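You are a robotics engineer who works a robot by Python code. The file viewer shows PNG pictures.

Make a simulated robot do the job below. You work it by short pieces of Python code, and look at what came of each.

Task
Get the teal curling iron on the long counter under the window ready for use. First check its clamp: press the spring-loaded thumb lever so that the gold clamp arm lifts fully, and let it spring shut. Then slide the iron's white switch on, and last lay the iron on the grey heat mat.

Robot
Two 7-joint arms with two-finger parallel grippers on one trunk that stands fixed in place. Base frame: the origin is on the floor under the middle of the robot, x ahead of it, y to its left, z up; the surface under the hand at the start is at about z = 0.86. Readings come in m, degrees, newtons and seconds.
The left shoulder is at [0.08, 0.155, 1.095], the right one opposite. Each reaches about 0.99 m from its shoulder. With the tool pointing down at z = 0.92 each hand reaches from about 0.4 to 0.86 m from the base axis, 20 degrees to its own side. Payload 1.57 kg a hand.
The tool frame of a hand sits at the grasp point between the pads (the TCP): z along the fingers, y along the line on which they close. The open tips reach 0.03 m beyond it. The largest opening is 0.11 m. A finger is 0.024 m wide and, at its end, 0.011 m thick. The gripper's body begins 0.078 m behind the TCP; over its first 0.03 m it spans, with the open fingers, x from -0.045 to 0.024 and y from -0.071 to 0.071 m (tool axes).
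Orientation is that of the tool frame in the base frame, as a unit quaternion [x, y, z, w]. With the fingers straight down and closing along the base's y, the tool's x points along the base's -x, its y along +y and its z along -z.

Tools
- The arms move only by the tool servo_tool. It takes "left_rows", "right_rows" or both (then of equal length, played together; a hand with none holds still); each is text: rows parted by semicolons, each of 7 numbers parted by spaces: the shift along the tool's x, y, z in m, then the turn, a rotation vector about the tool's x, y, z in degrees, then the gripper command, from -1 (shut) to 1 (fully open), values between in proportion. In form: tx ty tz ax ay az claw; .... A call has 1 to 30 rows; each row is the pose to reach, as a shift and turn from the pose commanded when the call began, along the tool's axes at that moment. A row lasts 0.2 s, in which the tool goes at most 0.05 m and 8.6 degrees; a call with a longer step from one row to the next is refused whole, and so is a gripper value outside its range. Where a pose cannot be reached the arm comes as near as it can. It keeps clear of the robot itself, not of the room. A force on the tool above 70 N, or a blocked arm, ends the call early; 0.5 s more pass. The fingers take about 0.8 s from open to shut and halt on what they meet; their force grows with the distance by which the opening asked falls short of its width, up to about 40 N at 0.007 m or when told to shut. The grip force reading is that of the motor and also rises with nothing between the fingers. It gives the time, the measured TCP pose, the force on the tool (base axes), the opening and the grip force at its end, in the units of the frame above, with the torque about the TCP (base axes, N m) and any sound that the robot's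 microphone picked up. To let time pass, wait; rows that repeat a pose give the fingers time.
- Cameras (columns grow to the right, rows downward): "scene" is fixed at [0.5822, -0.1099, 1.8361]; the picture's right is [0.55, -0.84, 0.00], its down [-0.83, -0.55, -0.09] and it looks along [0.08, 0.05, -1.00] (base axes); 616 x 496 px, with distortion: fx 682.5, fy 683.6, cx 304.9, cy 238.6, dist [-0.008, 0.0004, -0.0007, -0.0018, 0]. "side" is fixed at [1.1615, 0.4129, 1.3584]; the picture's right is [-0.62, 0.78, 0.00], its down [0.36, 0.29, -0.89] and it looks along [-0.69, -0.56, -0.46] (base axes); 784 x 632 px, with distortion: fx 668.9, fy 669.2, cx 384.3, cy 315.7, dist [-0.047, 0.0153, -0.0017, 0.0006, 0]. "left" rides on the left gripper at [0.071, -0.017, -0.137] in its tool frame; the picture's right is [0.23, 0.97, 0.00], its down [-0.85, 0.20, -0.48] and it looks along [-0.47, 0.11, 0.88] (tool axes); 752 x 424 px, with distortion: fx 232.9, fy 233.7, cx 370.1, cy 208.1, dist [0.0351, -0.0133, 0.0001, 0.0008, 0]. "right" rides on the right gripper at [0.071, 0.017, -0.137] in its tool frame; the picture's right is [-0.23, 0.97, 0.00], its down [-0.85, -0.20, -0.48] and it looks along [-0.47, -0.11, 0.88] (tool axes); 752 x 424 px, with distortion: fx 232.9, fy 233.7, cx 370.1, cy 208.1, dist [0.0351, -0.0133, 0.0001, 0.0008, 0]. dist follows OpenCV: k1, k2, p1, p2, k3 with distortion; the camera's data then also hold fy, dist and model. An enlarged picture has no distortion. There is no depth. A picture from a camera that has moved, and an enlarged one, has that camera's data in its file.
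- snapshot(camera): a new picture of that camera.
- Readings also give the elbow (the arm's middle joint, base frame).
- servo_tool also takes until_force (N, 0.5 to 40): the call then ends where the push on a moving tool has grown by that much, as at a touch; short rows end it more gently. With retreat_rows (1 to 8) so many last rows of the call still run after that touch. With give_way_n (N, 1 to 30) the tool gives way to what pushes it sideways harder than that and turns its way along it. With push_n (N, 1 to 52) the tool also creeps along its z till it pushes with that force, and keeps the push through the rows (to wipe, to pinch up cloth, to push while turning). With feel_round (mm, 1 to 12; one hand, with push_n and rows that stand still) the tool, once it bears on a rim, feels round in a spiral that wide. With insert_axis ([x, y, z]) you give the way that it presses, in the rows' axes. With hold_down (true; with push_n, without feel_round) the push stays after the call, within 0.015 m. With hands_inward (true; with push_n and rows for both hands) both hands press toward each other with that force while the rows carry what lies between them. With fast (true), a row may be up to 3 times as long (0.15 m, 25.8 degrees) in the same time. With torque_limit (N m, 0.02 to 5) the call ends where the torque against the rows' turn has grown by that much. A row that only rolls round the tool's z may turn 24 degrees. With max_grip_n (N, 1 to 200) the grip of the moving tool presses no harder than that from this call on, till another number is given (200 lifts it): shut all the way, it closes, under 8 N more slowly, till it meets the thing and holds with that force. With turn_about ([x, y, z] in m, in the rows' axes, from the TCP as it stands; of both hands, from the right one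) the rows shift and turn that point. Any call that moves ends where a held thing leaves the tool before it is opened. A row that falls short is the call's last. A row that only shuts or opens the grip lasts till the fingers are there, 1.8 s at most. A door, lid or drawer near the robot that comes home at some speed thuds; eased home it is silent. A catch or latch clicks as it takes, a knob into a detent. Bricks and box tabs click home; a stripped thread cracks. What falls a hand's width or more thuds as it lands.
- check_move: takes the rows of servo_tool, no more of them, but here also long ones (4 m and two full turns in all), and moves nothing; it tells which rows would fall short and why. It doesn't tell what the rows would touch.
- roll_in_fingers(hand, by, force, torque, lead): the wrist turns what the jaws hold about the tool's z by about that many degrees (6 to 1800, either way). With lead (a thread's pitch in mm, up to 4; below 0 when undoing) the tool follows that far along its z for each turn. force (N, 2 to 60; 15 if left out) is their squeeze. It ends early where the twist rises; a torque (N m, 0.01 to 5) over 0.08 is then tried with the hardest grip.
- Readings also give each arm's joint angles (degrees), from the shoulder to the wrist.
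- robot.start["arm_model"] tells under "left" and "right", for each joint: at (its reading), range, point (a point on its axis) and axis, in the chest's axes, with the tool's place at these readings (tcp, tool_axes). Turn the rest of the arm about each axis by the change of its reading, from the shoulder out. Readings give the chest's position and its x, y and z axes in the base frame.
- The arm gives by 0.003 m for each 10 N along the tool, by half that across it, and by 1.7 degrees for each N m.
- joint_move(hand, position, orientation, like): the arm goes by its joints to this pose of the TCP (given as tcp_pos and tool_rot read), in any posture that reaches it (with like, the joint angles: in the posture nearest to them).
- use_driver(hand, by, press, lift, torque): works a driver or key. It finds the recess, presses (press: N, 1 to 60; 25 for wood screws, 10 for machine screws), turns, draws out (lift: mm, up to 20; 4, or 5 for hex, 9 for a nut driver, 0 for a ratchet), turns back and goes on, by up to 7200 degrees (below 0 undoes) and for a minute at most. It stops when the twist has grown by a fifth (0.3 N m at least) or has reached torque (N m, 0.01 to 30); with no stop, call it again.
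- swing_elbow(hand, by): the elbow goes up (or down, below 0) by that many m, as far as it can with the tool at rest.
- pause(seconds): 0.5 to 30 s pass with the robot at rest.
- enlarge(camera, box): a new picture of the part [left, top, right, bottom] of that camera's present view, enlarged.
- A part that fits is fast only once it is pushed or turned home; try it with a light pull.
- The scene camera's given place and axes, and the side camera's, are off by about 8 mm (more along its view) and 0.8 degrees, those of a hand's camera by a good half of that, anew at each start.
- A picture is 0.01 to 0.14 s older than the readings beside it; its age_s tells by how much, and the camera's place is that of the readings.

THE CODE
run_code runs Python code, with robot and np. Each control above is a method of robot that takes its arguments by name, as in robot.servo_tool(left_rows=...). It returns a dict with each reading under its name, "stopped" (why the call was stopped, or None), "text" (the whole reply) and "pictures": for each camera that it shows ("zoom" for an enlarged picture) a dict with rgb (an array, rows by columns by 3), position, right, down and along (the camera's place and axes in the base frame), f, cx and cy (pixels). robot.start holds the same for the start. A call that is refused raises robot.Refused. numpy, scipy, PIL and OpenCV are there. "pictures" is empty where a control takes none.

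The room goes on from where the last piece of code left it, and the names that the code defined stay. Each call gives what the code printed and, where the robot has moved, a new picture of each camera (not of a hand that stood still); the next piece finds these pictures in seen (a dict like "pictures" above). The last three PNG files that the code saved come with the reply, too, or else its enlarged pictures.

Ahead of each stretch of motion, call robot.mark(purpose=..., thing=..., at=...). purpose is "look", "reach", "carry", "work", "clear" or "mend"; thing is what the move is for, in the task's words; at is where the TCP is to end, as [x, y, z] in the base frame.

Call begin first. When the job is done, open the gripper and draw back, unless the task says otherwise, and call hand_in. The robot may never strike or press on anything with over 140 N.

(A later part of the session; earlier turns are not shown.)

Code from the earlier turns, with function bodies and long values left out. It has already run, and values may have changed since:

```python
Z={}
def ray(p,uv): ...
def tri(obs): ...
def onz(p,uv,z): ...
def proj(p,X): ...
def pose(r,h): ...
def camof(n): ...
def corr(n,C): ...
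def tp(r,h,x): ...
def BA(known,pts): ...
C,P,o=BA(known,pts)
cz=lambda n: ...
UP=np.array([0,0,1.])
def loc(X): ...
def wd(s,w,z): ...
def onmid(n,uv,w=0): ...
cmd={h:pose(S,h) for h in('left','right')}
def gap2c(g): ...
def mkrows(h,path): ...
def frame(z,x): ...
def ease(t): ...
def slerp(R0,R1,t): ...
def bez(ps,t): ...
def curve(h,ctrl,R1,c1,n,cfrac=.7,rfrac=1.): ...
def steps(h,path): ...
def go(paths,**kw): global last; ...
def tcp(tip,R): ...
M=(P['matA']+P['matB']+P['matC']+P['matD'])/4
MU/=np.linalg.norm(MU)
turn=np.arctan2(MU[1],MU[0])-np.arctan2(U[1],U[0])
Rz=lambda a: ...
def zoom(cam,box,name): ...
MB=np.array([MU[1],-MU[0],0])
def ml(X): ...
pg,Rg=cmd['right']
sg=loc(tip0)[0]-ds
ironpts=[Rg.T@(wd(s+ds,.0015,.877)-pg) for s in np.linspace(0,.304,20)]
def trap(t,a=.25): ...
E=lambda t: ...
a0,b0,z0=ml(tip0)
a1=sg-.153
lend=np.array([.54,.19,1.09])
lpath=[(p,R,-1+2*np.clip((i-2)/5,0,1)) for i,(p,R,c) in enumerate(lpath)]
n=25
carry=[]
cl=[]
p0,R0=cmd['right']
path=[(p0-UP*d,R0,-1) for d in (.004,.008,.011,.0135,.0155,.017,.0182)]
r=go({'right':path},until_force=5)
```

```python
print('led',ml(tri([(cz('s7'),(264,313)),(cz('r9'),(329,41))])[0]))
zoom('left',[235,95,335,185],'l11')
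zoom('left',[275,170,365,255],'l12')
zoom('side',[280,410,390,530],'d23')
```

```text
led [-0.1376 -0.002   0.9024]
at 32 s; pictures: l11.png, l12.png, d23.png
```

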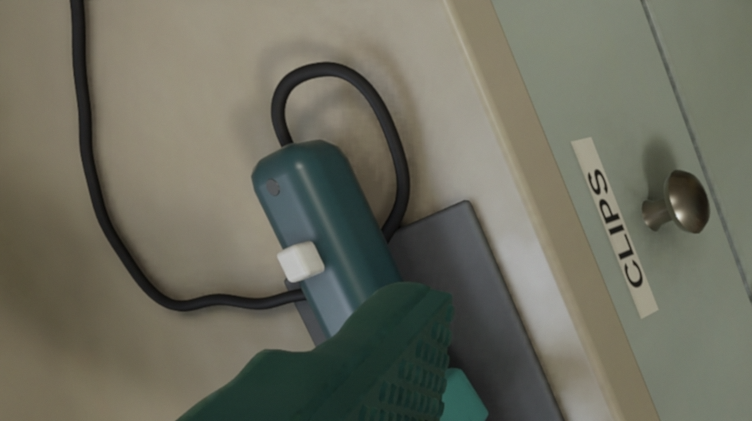

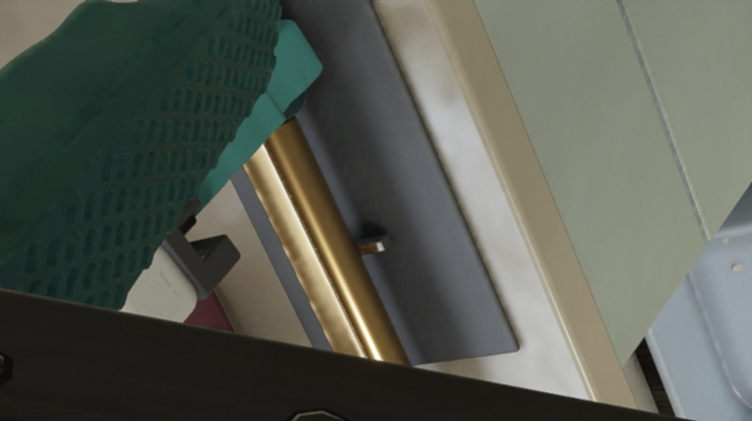

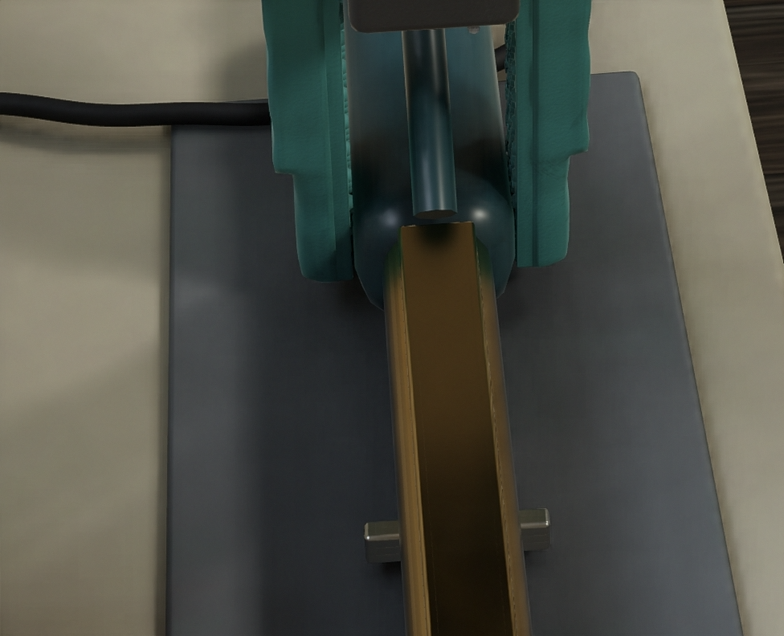

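```python
def T(obs):
    X,e=tri([(cz(n),uv) for n,uv in obs]);return ml(X),e
print('led',T([('s7',(264,313)),('r9',(329,41)),('l11',(272,186))]))
print('matB',T([('d23',(638,72)),('r9',(456,108)),('l11',(469,200))]))
print('matC',T([('d22',(554,486)),('l12',(519,350))]))
print('stand top',T([('d23',(547,512)),('l12',(378,246))]))
# stand foot height from its top, now and at the start
X=tri([(cz('d23'),(547,517)),(cz('l12'),(380,251))])[0]
def zat(n,uv,X):
    o,d=ray(cz(n),uv);t=((X-o)[:2]@d[:2])/(d[:2]@d[:2]);return (o+t*d)[2]
print('now top/bottom',X[2],zat('d23',(548,548),X))
print('start top/bottom',P['standL'][2],zat('d3',(429,391),P['standL']))
print('mat top/bottom',P['matD'][2],zat('d4',(191,568),P['matD']))
print('counter edge')
for z in (.855,.857,.859,.861):
    print(z,ml(onz(cz('r9'),(512,200),z))[1],ml(onz(cz('d23'),(757,135),z))[1],ml(onz(cz('l11'),(525,220),z))[1],ml(onz(cz('s4'),(152,250),z))[1])
print('cord',T([('s7',(424,169)),('d23',(170,115)),('r9',(259,173))]))
```

```text
led (array([-0.1378, -0.002 ,  0.9   ]), array([0.0009, 0.0012, 0.0004]))
matB (array([-0.1097, -0.0539,  0.8619]), array([0.0011, 0.0015, 0.0012]))
matC (array([ 0.109 , -0.0535,  0.8624]), array([0.0005, 0.0005]))
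stand top (array([ 0.0465, -0.0187,  0.8752]), array([0.001, 0.001]))
now top/bottom 0.8756135319612854 0.8670014993567668
start top/bottom 0.8656101547956266 0.859764383321892
mat top/bottom 0.8623285108263696 0.8605029250351623
counter edge
0.855 -0.0767515556872542 -0.08074370296433585 -0.07054181867249097 -0.07923134795340252
0.857 -0.07611645998621876 -0.08035158435871 -0.07199705581432038 -0.07911192342117229
0.859 -0.07548136428518333 -0.07995946575308419 -0.07345229295614977 -0.0789924988889421
0.861 -0.0748462685841479 -0.07956734714745835 -0.07490753009797918 -0.07887307435671187
cord (array([-0.1025,  0.0547,  0.8658]), array([0.0007, 0.0004, 0.0006]))
at 32 s; pictures: none, as the robot has not moved
```

```python
r=robot.pause(seconds=1);last=r
print({k:v for k,v in r.items() if k.startswith('right')})
```

```text
{'right_tcp_pos': [0.7244, 0.0063, 0.905], 'right_tool_rot': [-0.378, 0.92, -0.043, -0.096], 'right_ft_force': [0.1, 1.0, -1.0], 'right_mean force': [-0.07, 0.45, -0.66], 'right_moment': [-0.15, 0.15, -0.07], 'right_finger_gap': 0.0334, 'right_gripper_force': 39.9, 'right_joint angles': [-12.3, 65.7, 11.3, 49.5, -24.9, 80.6, -18.3], 'right_elbow': [0.442, -0.0893, 1.2354]}
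at 33 s; pictures: scene, side
```

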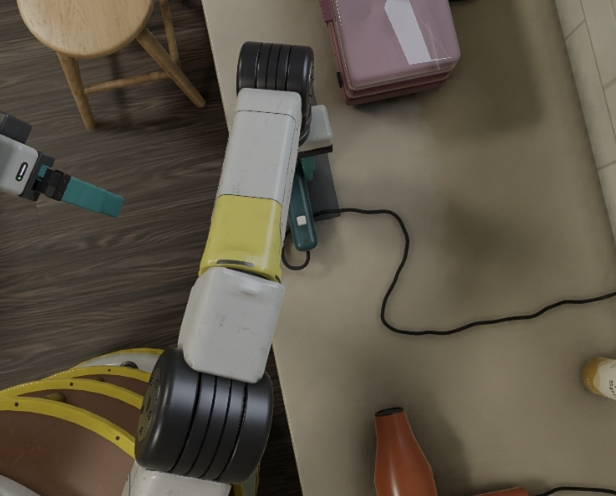

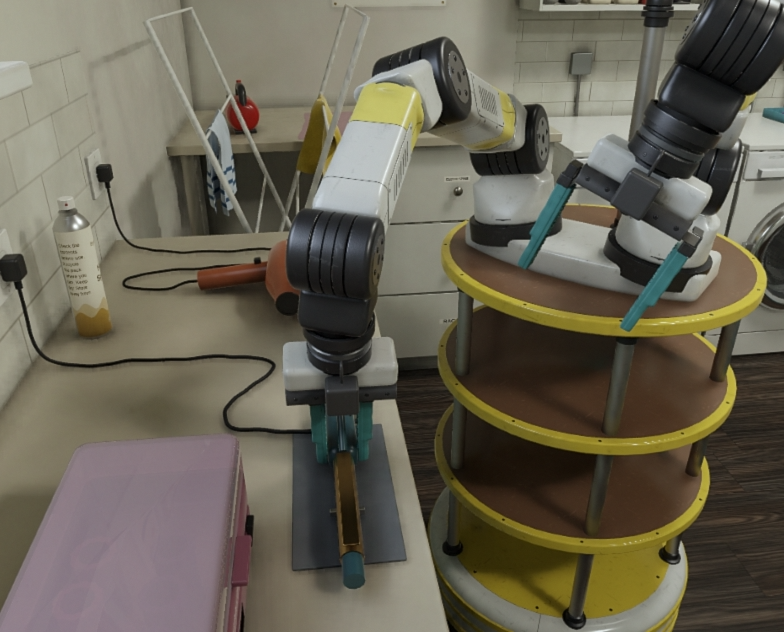

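```python
Z['scene2']=seen['scene']
c2=[(307,248),(307,259),(298,267),(287,264),(281,252),(283,236),(291,225),(313,215),(338,211),(352,210),(372,213),(388,213),(401,224),(407,243),(402,268),(390,292),(382,315),(390,329),(415,335),(450,332),(480,323),(510,319),(535,315),(560,304),(590,300),(615,294)]
q=np.array([ml(onz(cz('scene2'),c,.864)) for c in c2]);print('cord length to wall',np.linalg.norm(np.diff(q,axis=0),axis=1).sum(),'end',q[-1])
print('needed',.075+np.hypot(.15-.047,.096-.04)+np.linalg.norm(q[-1][:2]-[.047,.096]))
noz=T([('scene0',(389,411)),('side0',(288,303))]);print('dryer nozzle',noz)
cmd['right']=pose(last,'right');p1,R1=cmd['right'];aS,bS,zS=ml(p1+.03*R1[:,2])
aE=.150-sg
n=30;swing=[]
for i in range(1,n+1):
    R=Rz(-np.pi*trap((i-2.5)/27,.2))@R1
    a=aS+(-.165-aS)*E(i/9)+(aE+.165)*E((i-10)/20)
    b=bS+(-.015-bS)*E(i/8)+.015*E((i-10)/12)
    z=zS+(z0+.055-zS)*E(i/4)-.03*E((i-24)/6)
    t=M+a*MU+b*MB;t[2]=z
    swing.append((tcp(t,R),R,-1))
cl=[];cd=[]
for p,R,c in swing:
    q=np.array([ml(p+R@x) for x in ironpts])
    cl.append(min(np.hypot(np.maximum(ca-q[:,0],0),np.maximum(cb-q[:,1],0)).min() for ca,cb in[(.04,.096),(.07,.085)])-.011)
    cd.append(np.linalg.norm(q[:,:2]-noz[0][:2],axis=1).min())
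print(np.array(cl),min(cd),steps('right',swing))
print(robot.check_move(right_rows=mkrows('right',swing))['text'])
```

```text
cord length to wall 0.7757603263498867 end [-0.3017  0.4173  0.864 ]
needed 0.6664197555527507
dryer nozzle (array([-0.3879,  0.0606,  0.9028]), array([0.0006, 0.0006]))
[0.0751 0.0767 0.0783 0.0756 0.0679 0.0559 0.0471 0.031  0.0317 0.047
 0.065  0.083  0.1008 0.1182 0.1349 0.1504 0.1501 0.1457 0.1382 0.1289
 0.1189 0.1097 0.1016 0.0952 0.088  0.0816 0.0774 0.075  0.0739 0.0736] 0.1684749068576469 (np.float64(0.02350441742445139), np.float64(8.333333333333375))
every row is in reach
at 33 s; pictures: scene, side
```

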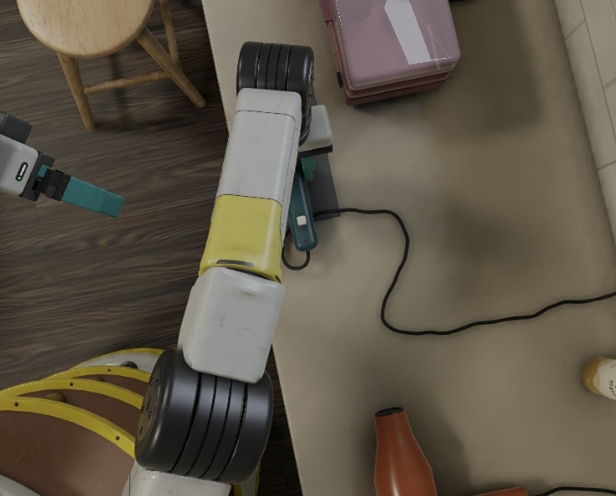

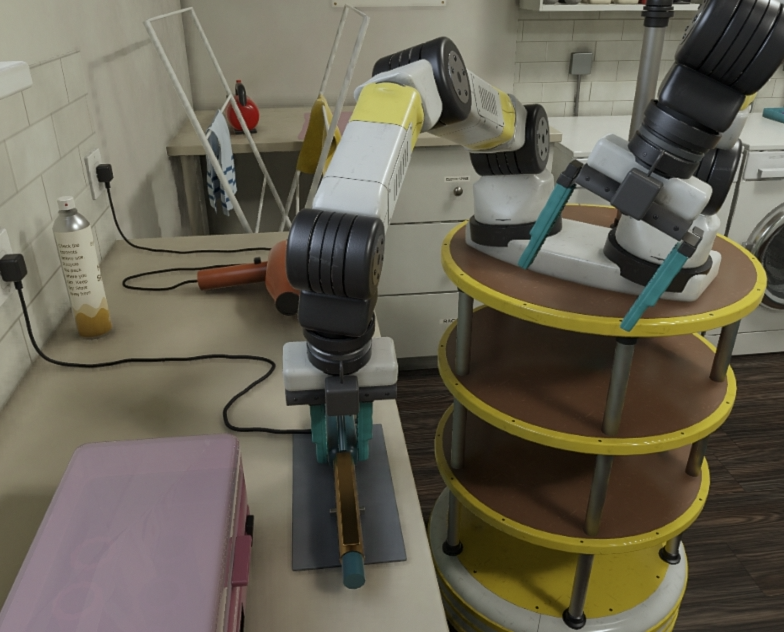

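```python
robot.mark(purpose='mend',thing='teal curling iron, off its own cord and onto the grey heat mat',at=swing[-1][0].tolist())
r=go({'right':swing})
print(ml(tp(r,'right',(0,0,.03))),z0)
zoom('side',[200,380,440,630],'d24')
zoom('scene',[220,20,420,260],'s8')
```

```text
clock: 39.0
left_tcp_pos: [0.542, 0.19, 1.0897]
left_tool_rot: [-0.079, 0.978, -0.188, 0.043]
left_ft_force: [-0.8, 0.6, 0.4]
left_moment: [-0.01, 0.02, 0.0]
left_finger_gap: 0.1097
left_gripper_force: 0.0
left_joint angles: [15.9, 11.6, 5.5, 108.2, 14.4, 56.7, -9.5]
left_elbow: [0.1909, 0.2429, 1.4615]
right_tcp_pos: [0.7725, 0.051, 0.9204]
right_tool_rot: [0.918, 0.382, 0.096, -0.043]
right_ft_force: [-0.6, 0.3, -3.3]
right_moment: [-0.03, -0.02, 0.01]
right_finger_gap: 0.0334
right_gripper_force: 39.7
right_joint angles: [-26.2, 60.0, -23.6, 61.2, 22.0, 54.7, 137.7]
right_elbow: [0.4067, -0.0383, 1.2785]
right joints allow a turn about the tool's z of: [40.0, -350.0]
chest position: [0.084, 0.0017, 1.0947]
chest axes: [[1.0, 0.0, -0.0038], [0.0, 1.0, -0.0008], [0.0038, 0.0008, 1.0]]
right tip loc [-0.0243  0.1726  0.8911] cmd-meas [-0.001   0.0003  0.0022]
[0.0389 0.0009 0.8911] 0.868263820283631
at 39 s; pictures: scene, right, side, d24.png, s8.png
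```

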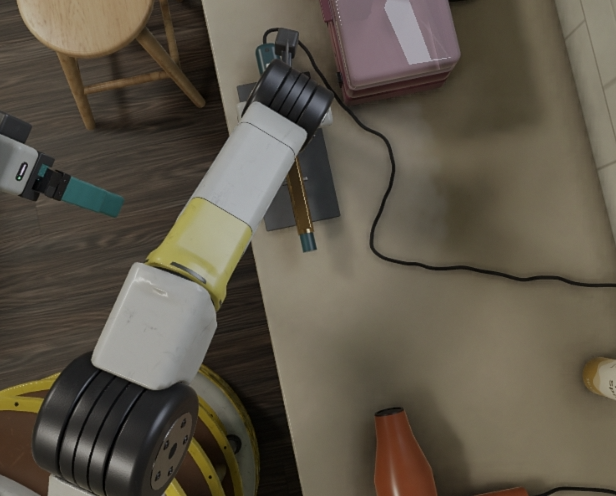

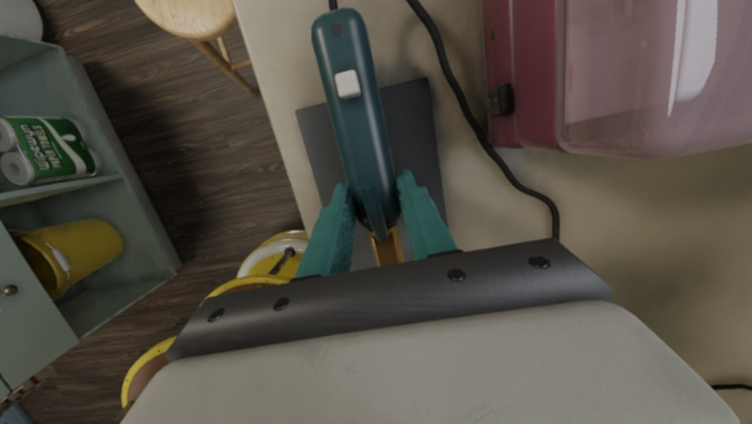

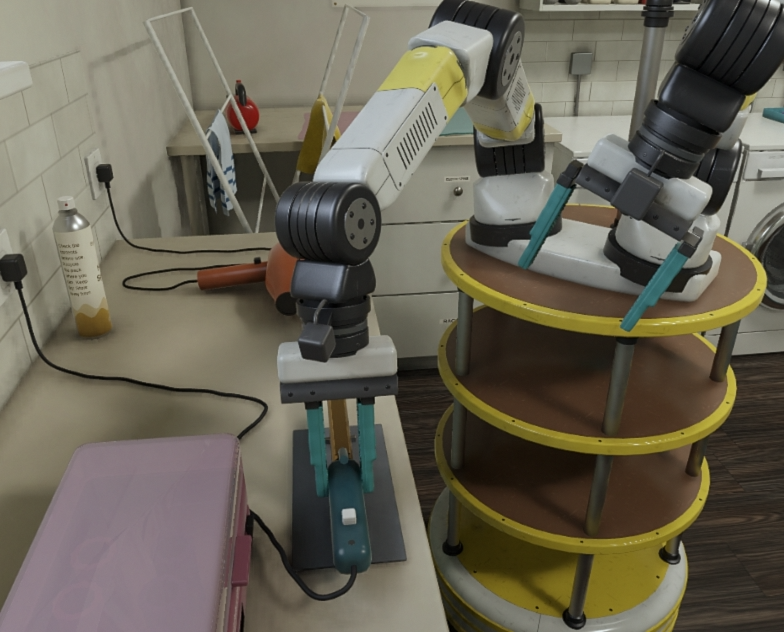

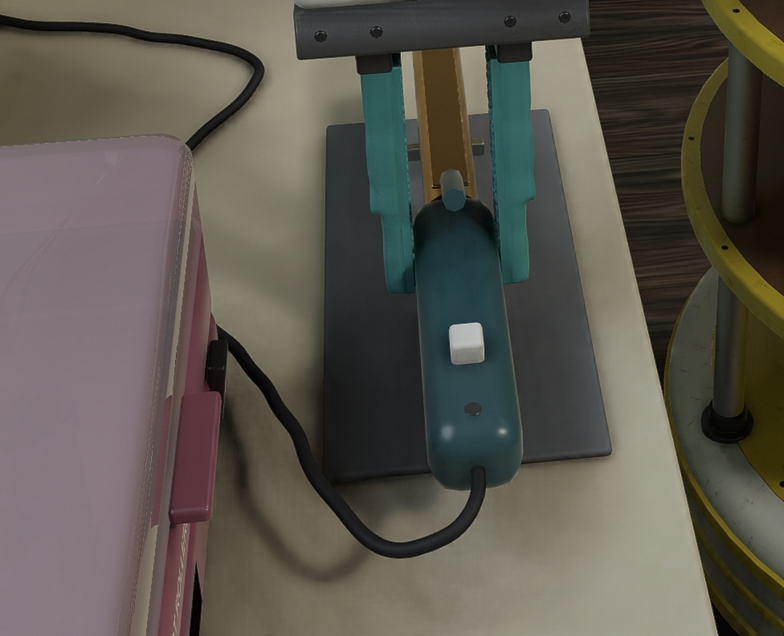

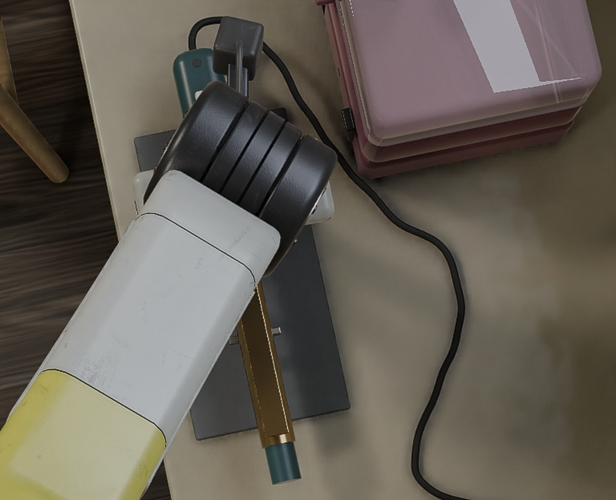

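```python
p0,R0=cmd['right']
path=[(p0-UP*d+MU*f,R0,-1) for d,f in ((.004,.002),(.008,.005),(.012,.007),(.0155,.007),(.018,.007),(.020,.007),(.0215,.007),(.0225,.007))]
robot.mark(purpose='carry',thing='teal curling iron onto the grey heat mat',at=path[-1][0].tolist())
r=go({'right':path},until_force=5)
print(ml(tp(r,'right',(0,0,.03))),z0)
zoom('side',[240,400,440,630],'d25')
zoom('left',[255,130,375,270],'l13')
```

```text
clock: 41.4
left_tcp_pos: [0.5421, 0.1901, 1.0896]
left_tool_rot: [-0.079, 0.978, -0.188, 0.043]
left_ft_force: [0.8, -0.6, 0.3]
left_moment: [-0.01, 0.0, 0.01]
left_finger_gap: 0.1097
left_gripper_force: 0.0
left_joint angles: [15.9, 11.6, 5.5, 108.1, 14.4, 56.7, -9.5]
left_elbow: [0.1909, 0.2429, 1.4615]
right_tcp_pos: [0.776, 0.0558, 0.9007]
right_tool_rot: [0.918, 0.382, 0.096, -0.043]
right_ft_force: [-0.5, -0.5, -2.8]
right_moment: [0.0, -0.06, -0.01]
right_finger_gap: 0.0334
right_gripper_force: 39.5
right_joint angles: [-25.8, 62.4, -23.2, 59.6, 22.4, 53.7, 137.8]
right_elbow: [0.4143, -0.0379, 1.2657]
right joints allow a turn about the tool's z of: [40.0, -350.0]
chest position: [0.084, 0.0017, 1.0947]
chest axes: [[1.0, 0.0, -0.0038], [0.0, 1.0, -0.0008], [0.0038, 0.0008, 1.0]]
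stopped in row 8 (right hand): the force on the tool changed by as much as was asked; the commanded pose now lies on the row's line, as far along as the tool got
right tip loc [-0.0272  0.1778  0.8714] cmd-meas [0. 0. 0.]
[ 0.0448 -0.      0.8714] 0.868263820283631
at 41 s; pictures: scene, right, side, d25.png, l13.png
```

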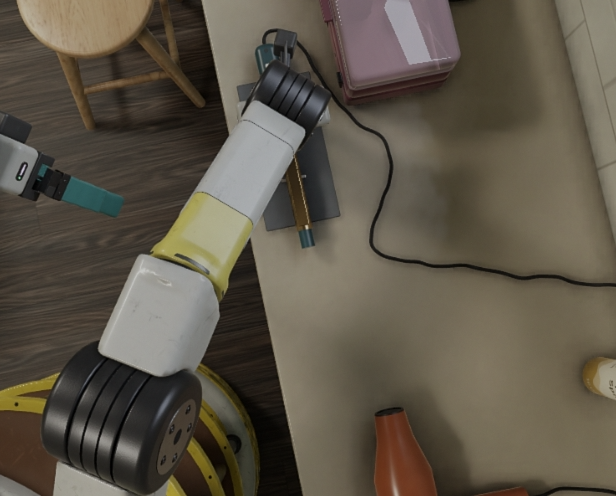

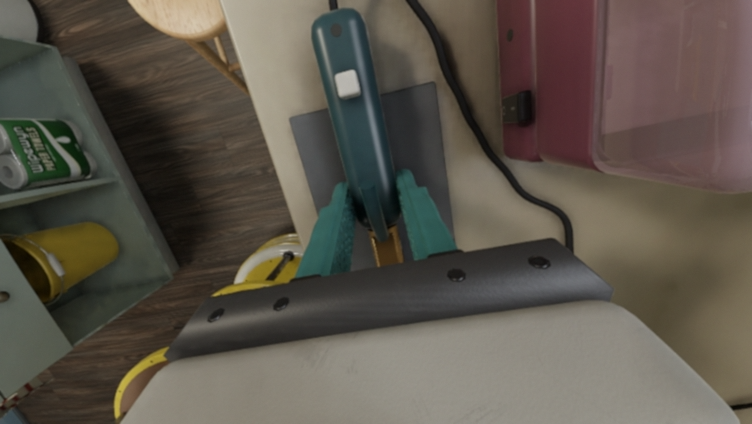

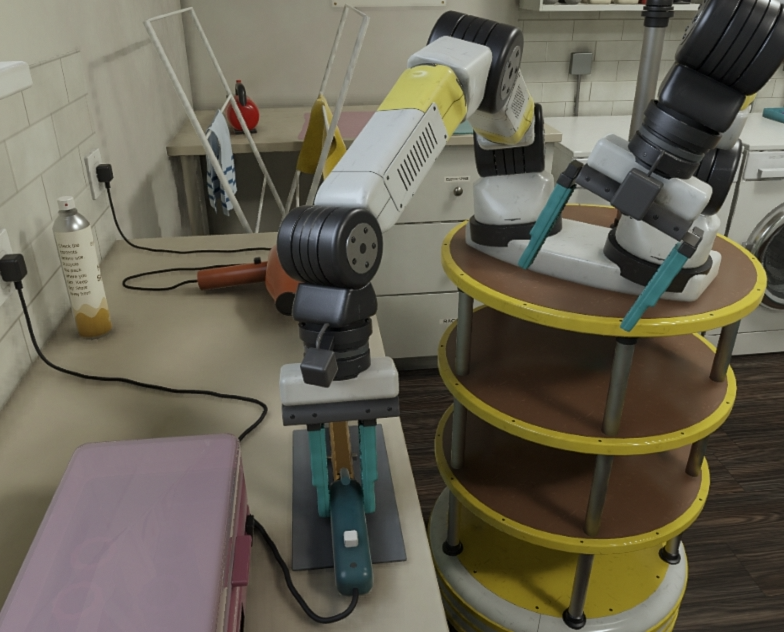

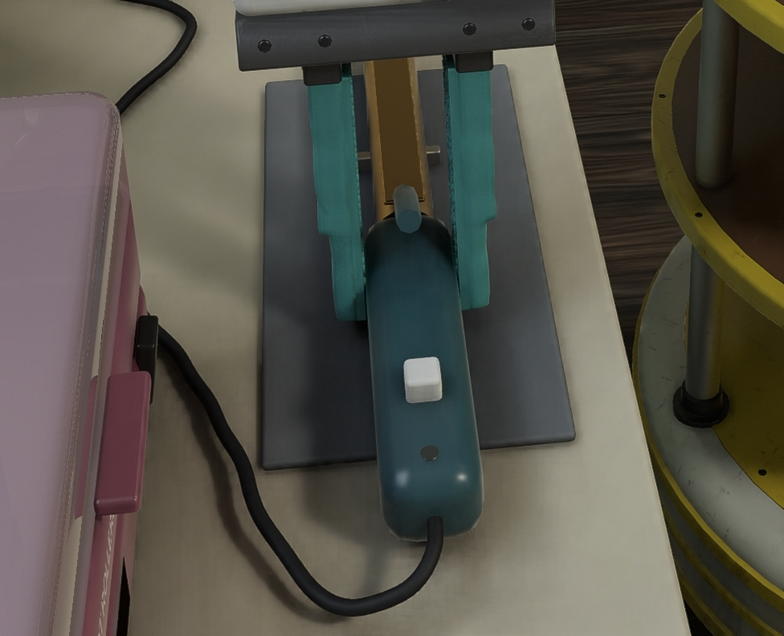

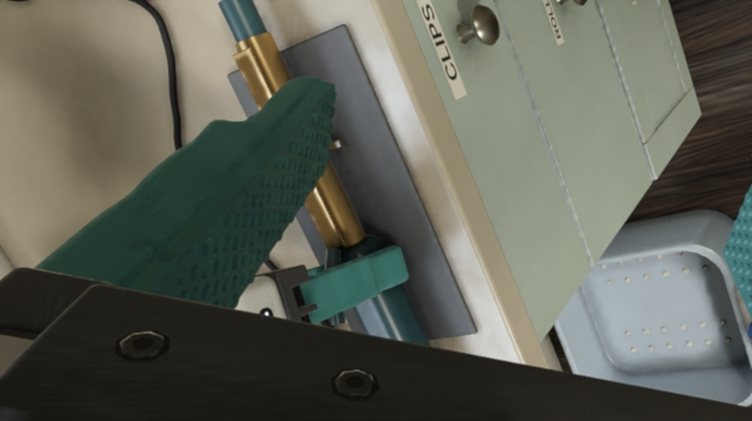

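```python
p0,R0=cmd['right']
rend=np.array([.62,-.13,1.09])
co=gap2c(.064)
robot.mark(purpose='clear',thing='teal curling iron on the grey heat mat',at=rend.tolist())
r=go({'right':[(p0,R0,co)]})
assert r['right_finger_gap']>.05
path=curve('right',[p0-.10*R0[:,2],p0-.19*R0[:,2],rend],Rz(np.radians(30))@R0,co,11)
path=[(p,R,co+(1-co)*np.clip((i-4)/4,0,1)) for i,(p,R,c) in enumerate(path)]
print(steps('right',path))
r=go({'right':path})
zoom('side',[240,400,440,630],'d26')
zoom('scene',[215,15,385,265],'s9')
zoom('left',[255,130,375,270],'l14')
```

```text
clock: 42.2
left_tcp_pos: [0.5419, 0.1901, 1.0897]
left_tool_rot: [-0.079, 0.978, -0.188, 0.043]
left_ft_force: [-0.3, 0.4, 0.1]
left_mean force: [0.05, -0.21, -0.01]
left_moment: [0.01, -0.01, -0.02]
left_finger_gap: 0.1097
left_gripper_force: 0.0
left_joint angles: [15.9, 11.6, 5.5, 108.1, 14.4, 56.7, -9.5]
left_elbow: [0.1909, 0.2429, 1.4615]
right_tcp_pos: [0.7756, 0.056, 0.9005]
right_tool_rot: [0.92, 0.379, 0.095, -0.043]
right_ft_force: [0.6, 0.3, 0.2]
right_mean force: [-0.08, 0.31, -1.0]
right_moment: [-0.01, -0.02, -0.01]
right_finger_gap: 0.0634
right_gripper_force: 0.1
right_joint angles: [-26.0, 62.4, -23.4, 59.8, 22.5, 53.5, 138.2]
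right_elbow: [0.4137, -0.0357, 1.2644]
right joints allow a turn about the tool's z of: [40.0, -350.0]
chest position: [0.0839, 0.0017, 1.0947]
chest axes: [[1.0, 0.0, -0.0036], [0.0, 1.0, -0.0008], [0.0036, 0.0008, 1.0]]
right tip loc [-0.0275  0.1775  0.8712] cmd-meas [ 0.0004 -0.0002  0.0002]
(np.float64(0.04644833471992026), np.float64(4.079639368895567))
clock: 44.8
left_tcp_pos: [0.542, 0.1894, 1.0897]
left_tool_rot: [-0.079, 0.978, -0.188, 0.043]
left_ft_force: [0.9, -0.1, -0.2]
left_moment: [-0.02, -0.02, 0.01]
left_finger_gap: 0.1097
left_gripper_force: 0.0
left_joint angles: [15.9, 11.7, 5.5, 108.0, 14.4, 56.7, -9.4]
left_elbow: [0.195, 0.2435, 1.4629]
right_tcp_pos: [0.6159, -0.1294, 1.089]
right_tool_rot: [0.789, 0.606, 0.081, -0.067]
right_ft_force: [-1.3, 0.2, 0.0]
right_moment: [-0.03, 0.04, 0.04]
right_finger_gap: 0.11
right_gripper_force: 0.0
right_joint angles: [-17.1, 24.3, -21.3, 91.7, 12.7, 63.4, 96.9]
right_elbow: [0.2685, -0.1667, 1.4415]
right joints allow a turn about the tool's z of: [110.0, -330.0]
chest position: [0.0833, 0.0003, 1.0937]
chest axes: [[1.0, 0.0001, -0.003], [-0.0001, 1.0, -0.0003], [0.003, 0.0003, 1.0]]
right tip loc [ 0.0724 -0.0467  1.0597] cmd-meas [ 0.0041 -0.0006  0.001 ]
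at 45 s; pictures: scene, right, side, d26.png, s9.png, l14.png
```

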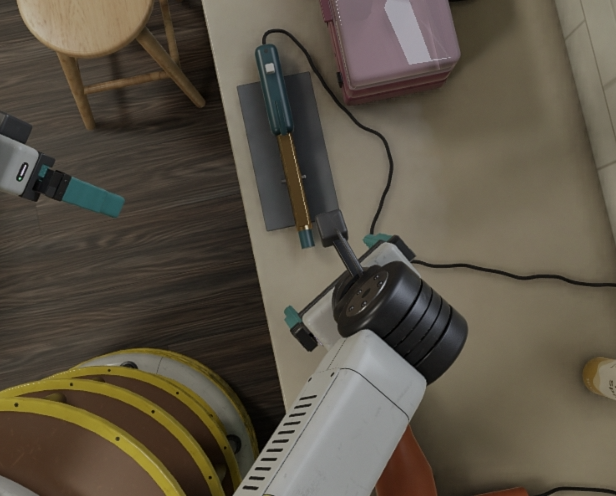

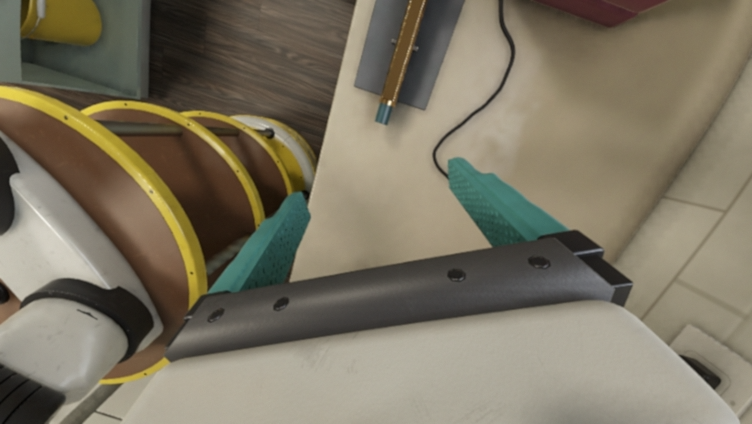

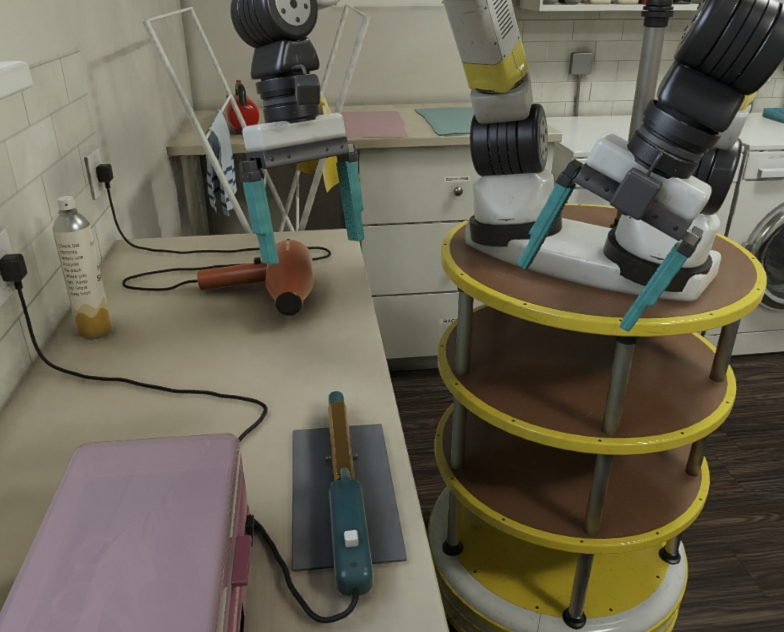

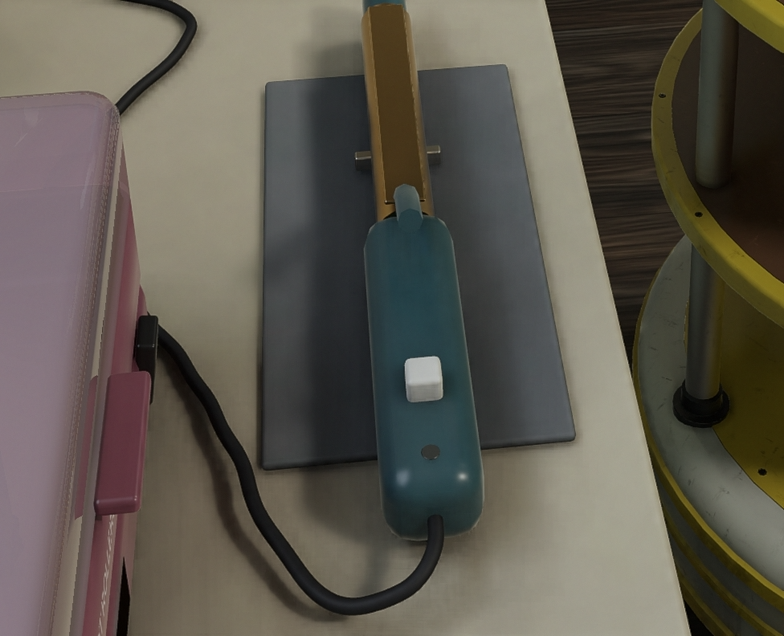

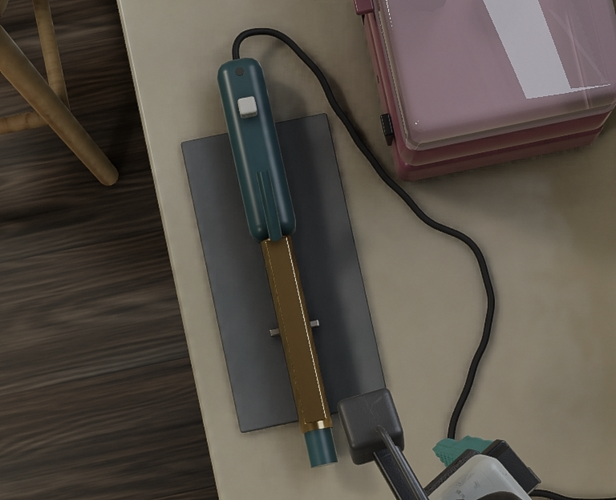

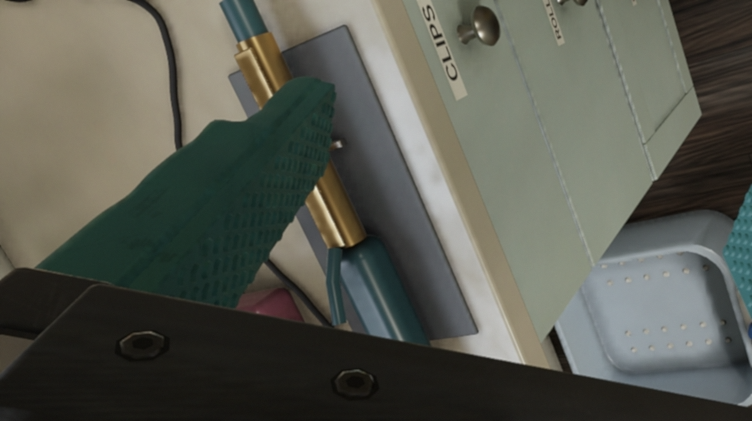

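```python
a=T([('s9',(239,71)),('d26',(431,452))]);b=T([('s9',(247,105)),('d26',(423,370))]);print(a,b,'switch to dot',a[0][0]-b[0][0],'at start',.0655-.0136)
zoom('side',[0,215,110,375],'d27')
```

```text
(array([ 0.1412, -0.0023,  0.896 ]), array([0.0003, 0.0003])) (array([ 0.113 , -0.0019,  0.9036]), array([0.0002, 0.0002])) switch to dot 0.02817773733323732 at start 0.0519
at 45 s; pictures: d27.png
```

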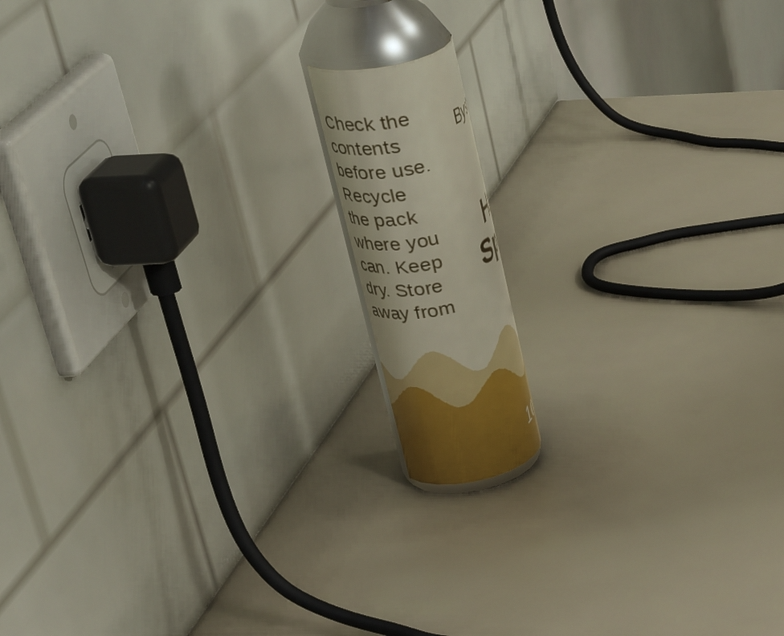

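Request:
hand_in()

```text
Handed in.
```

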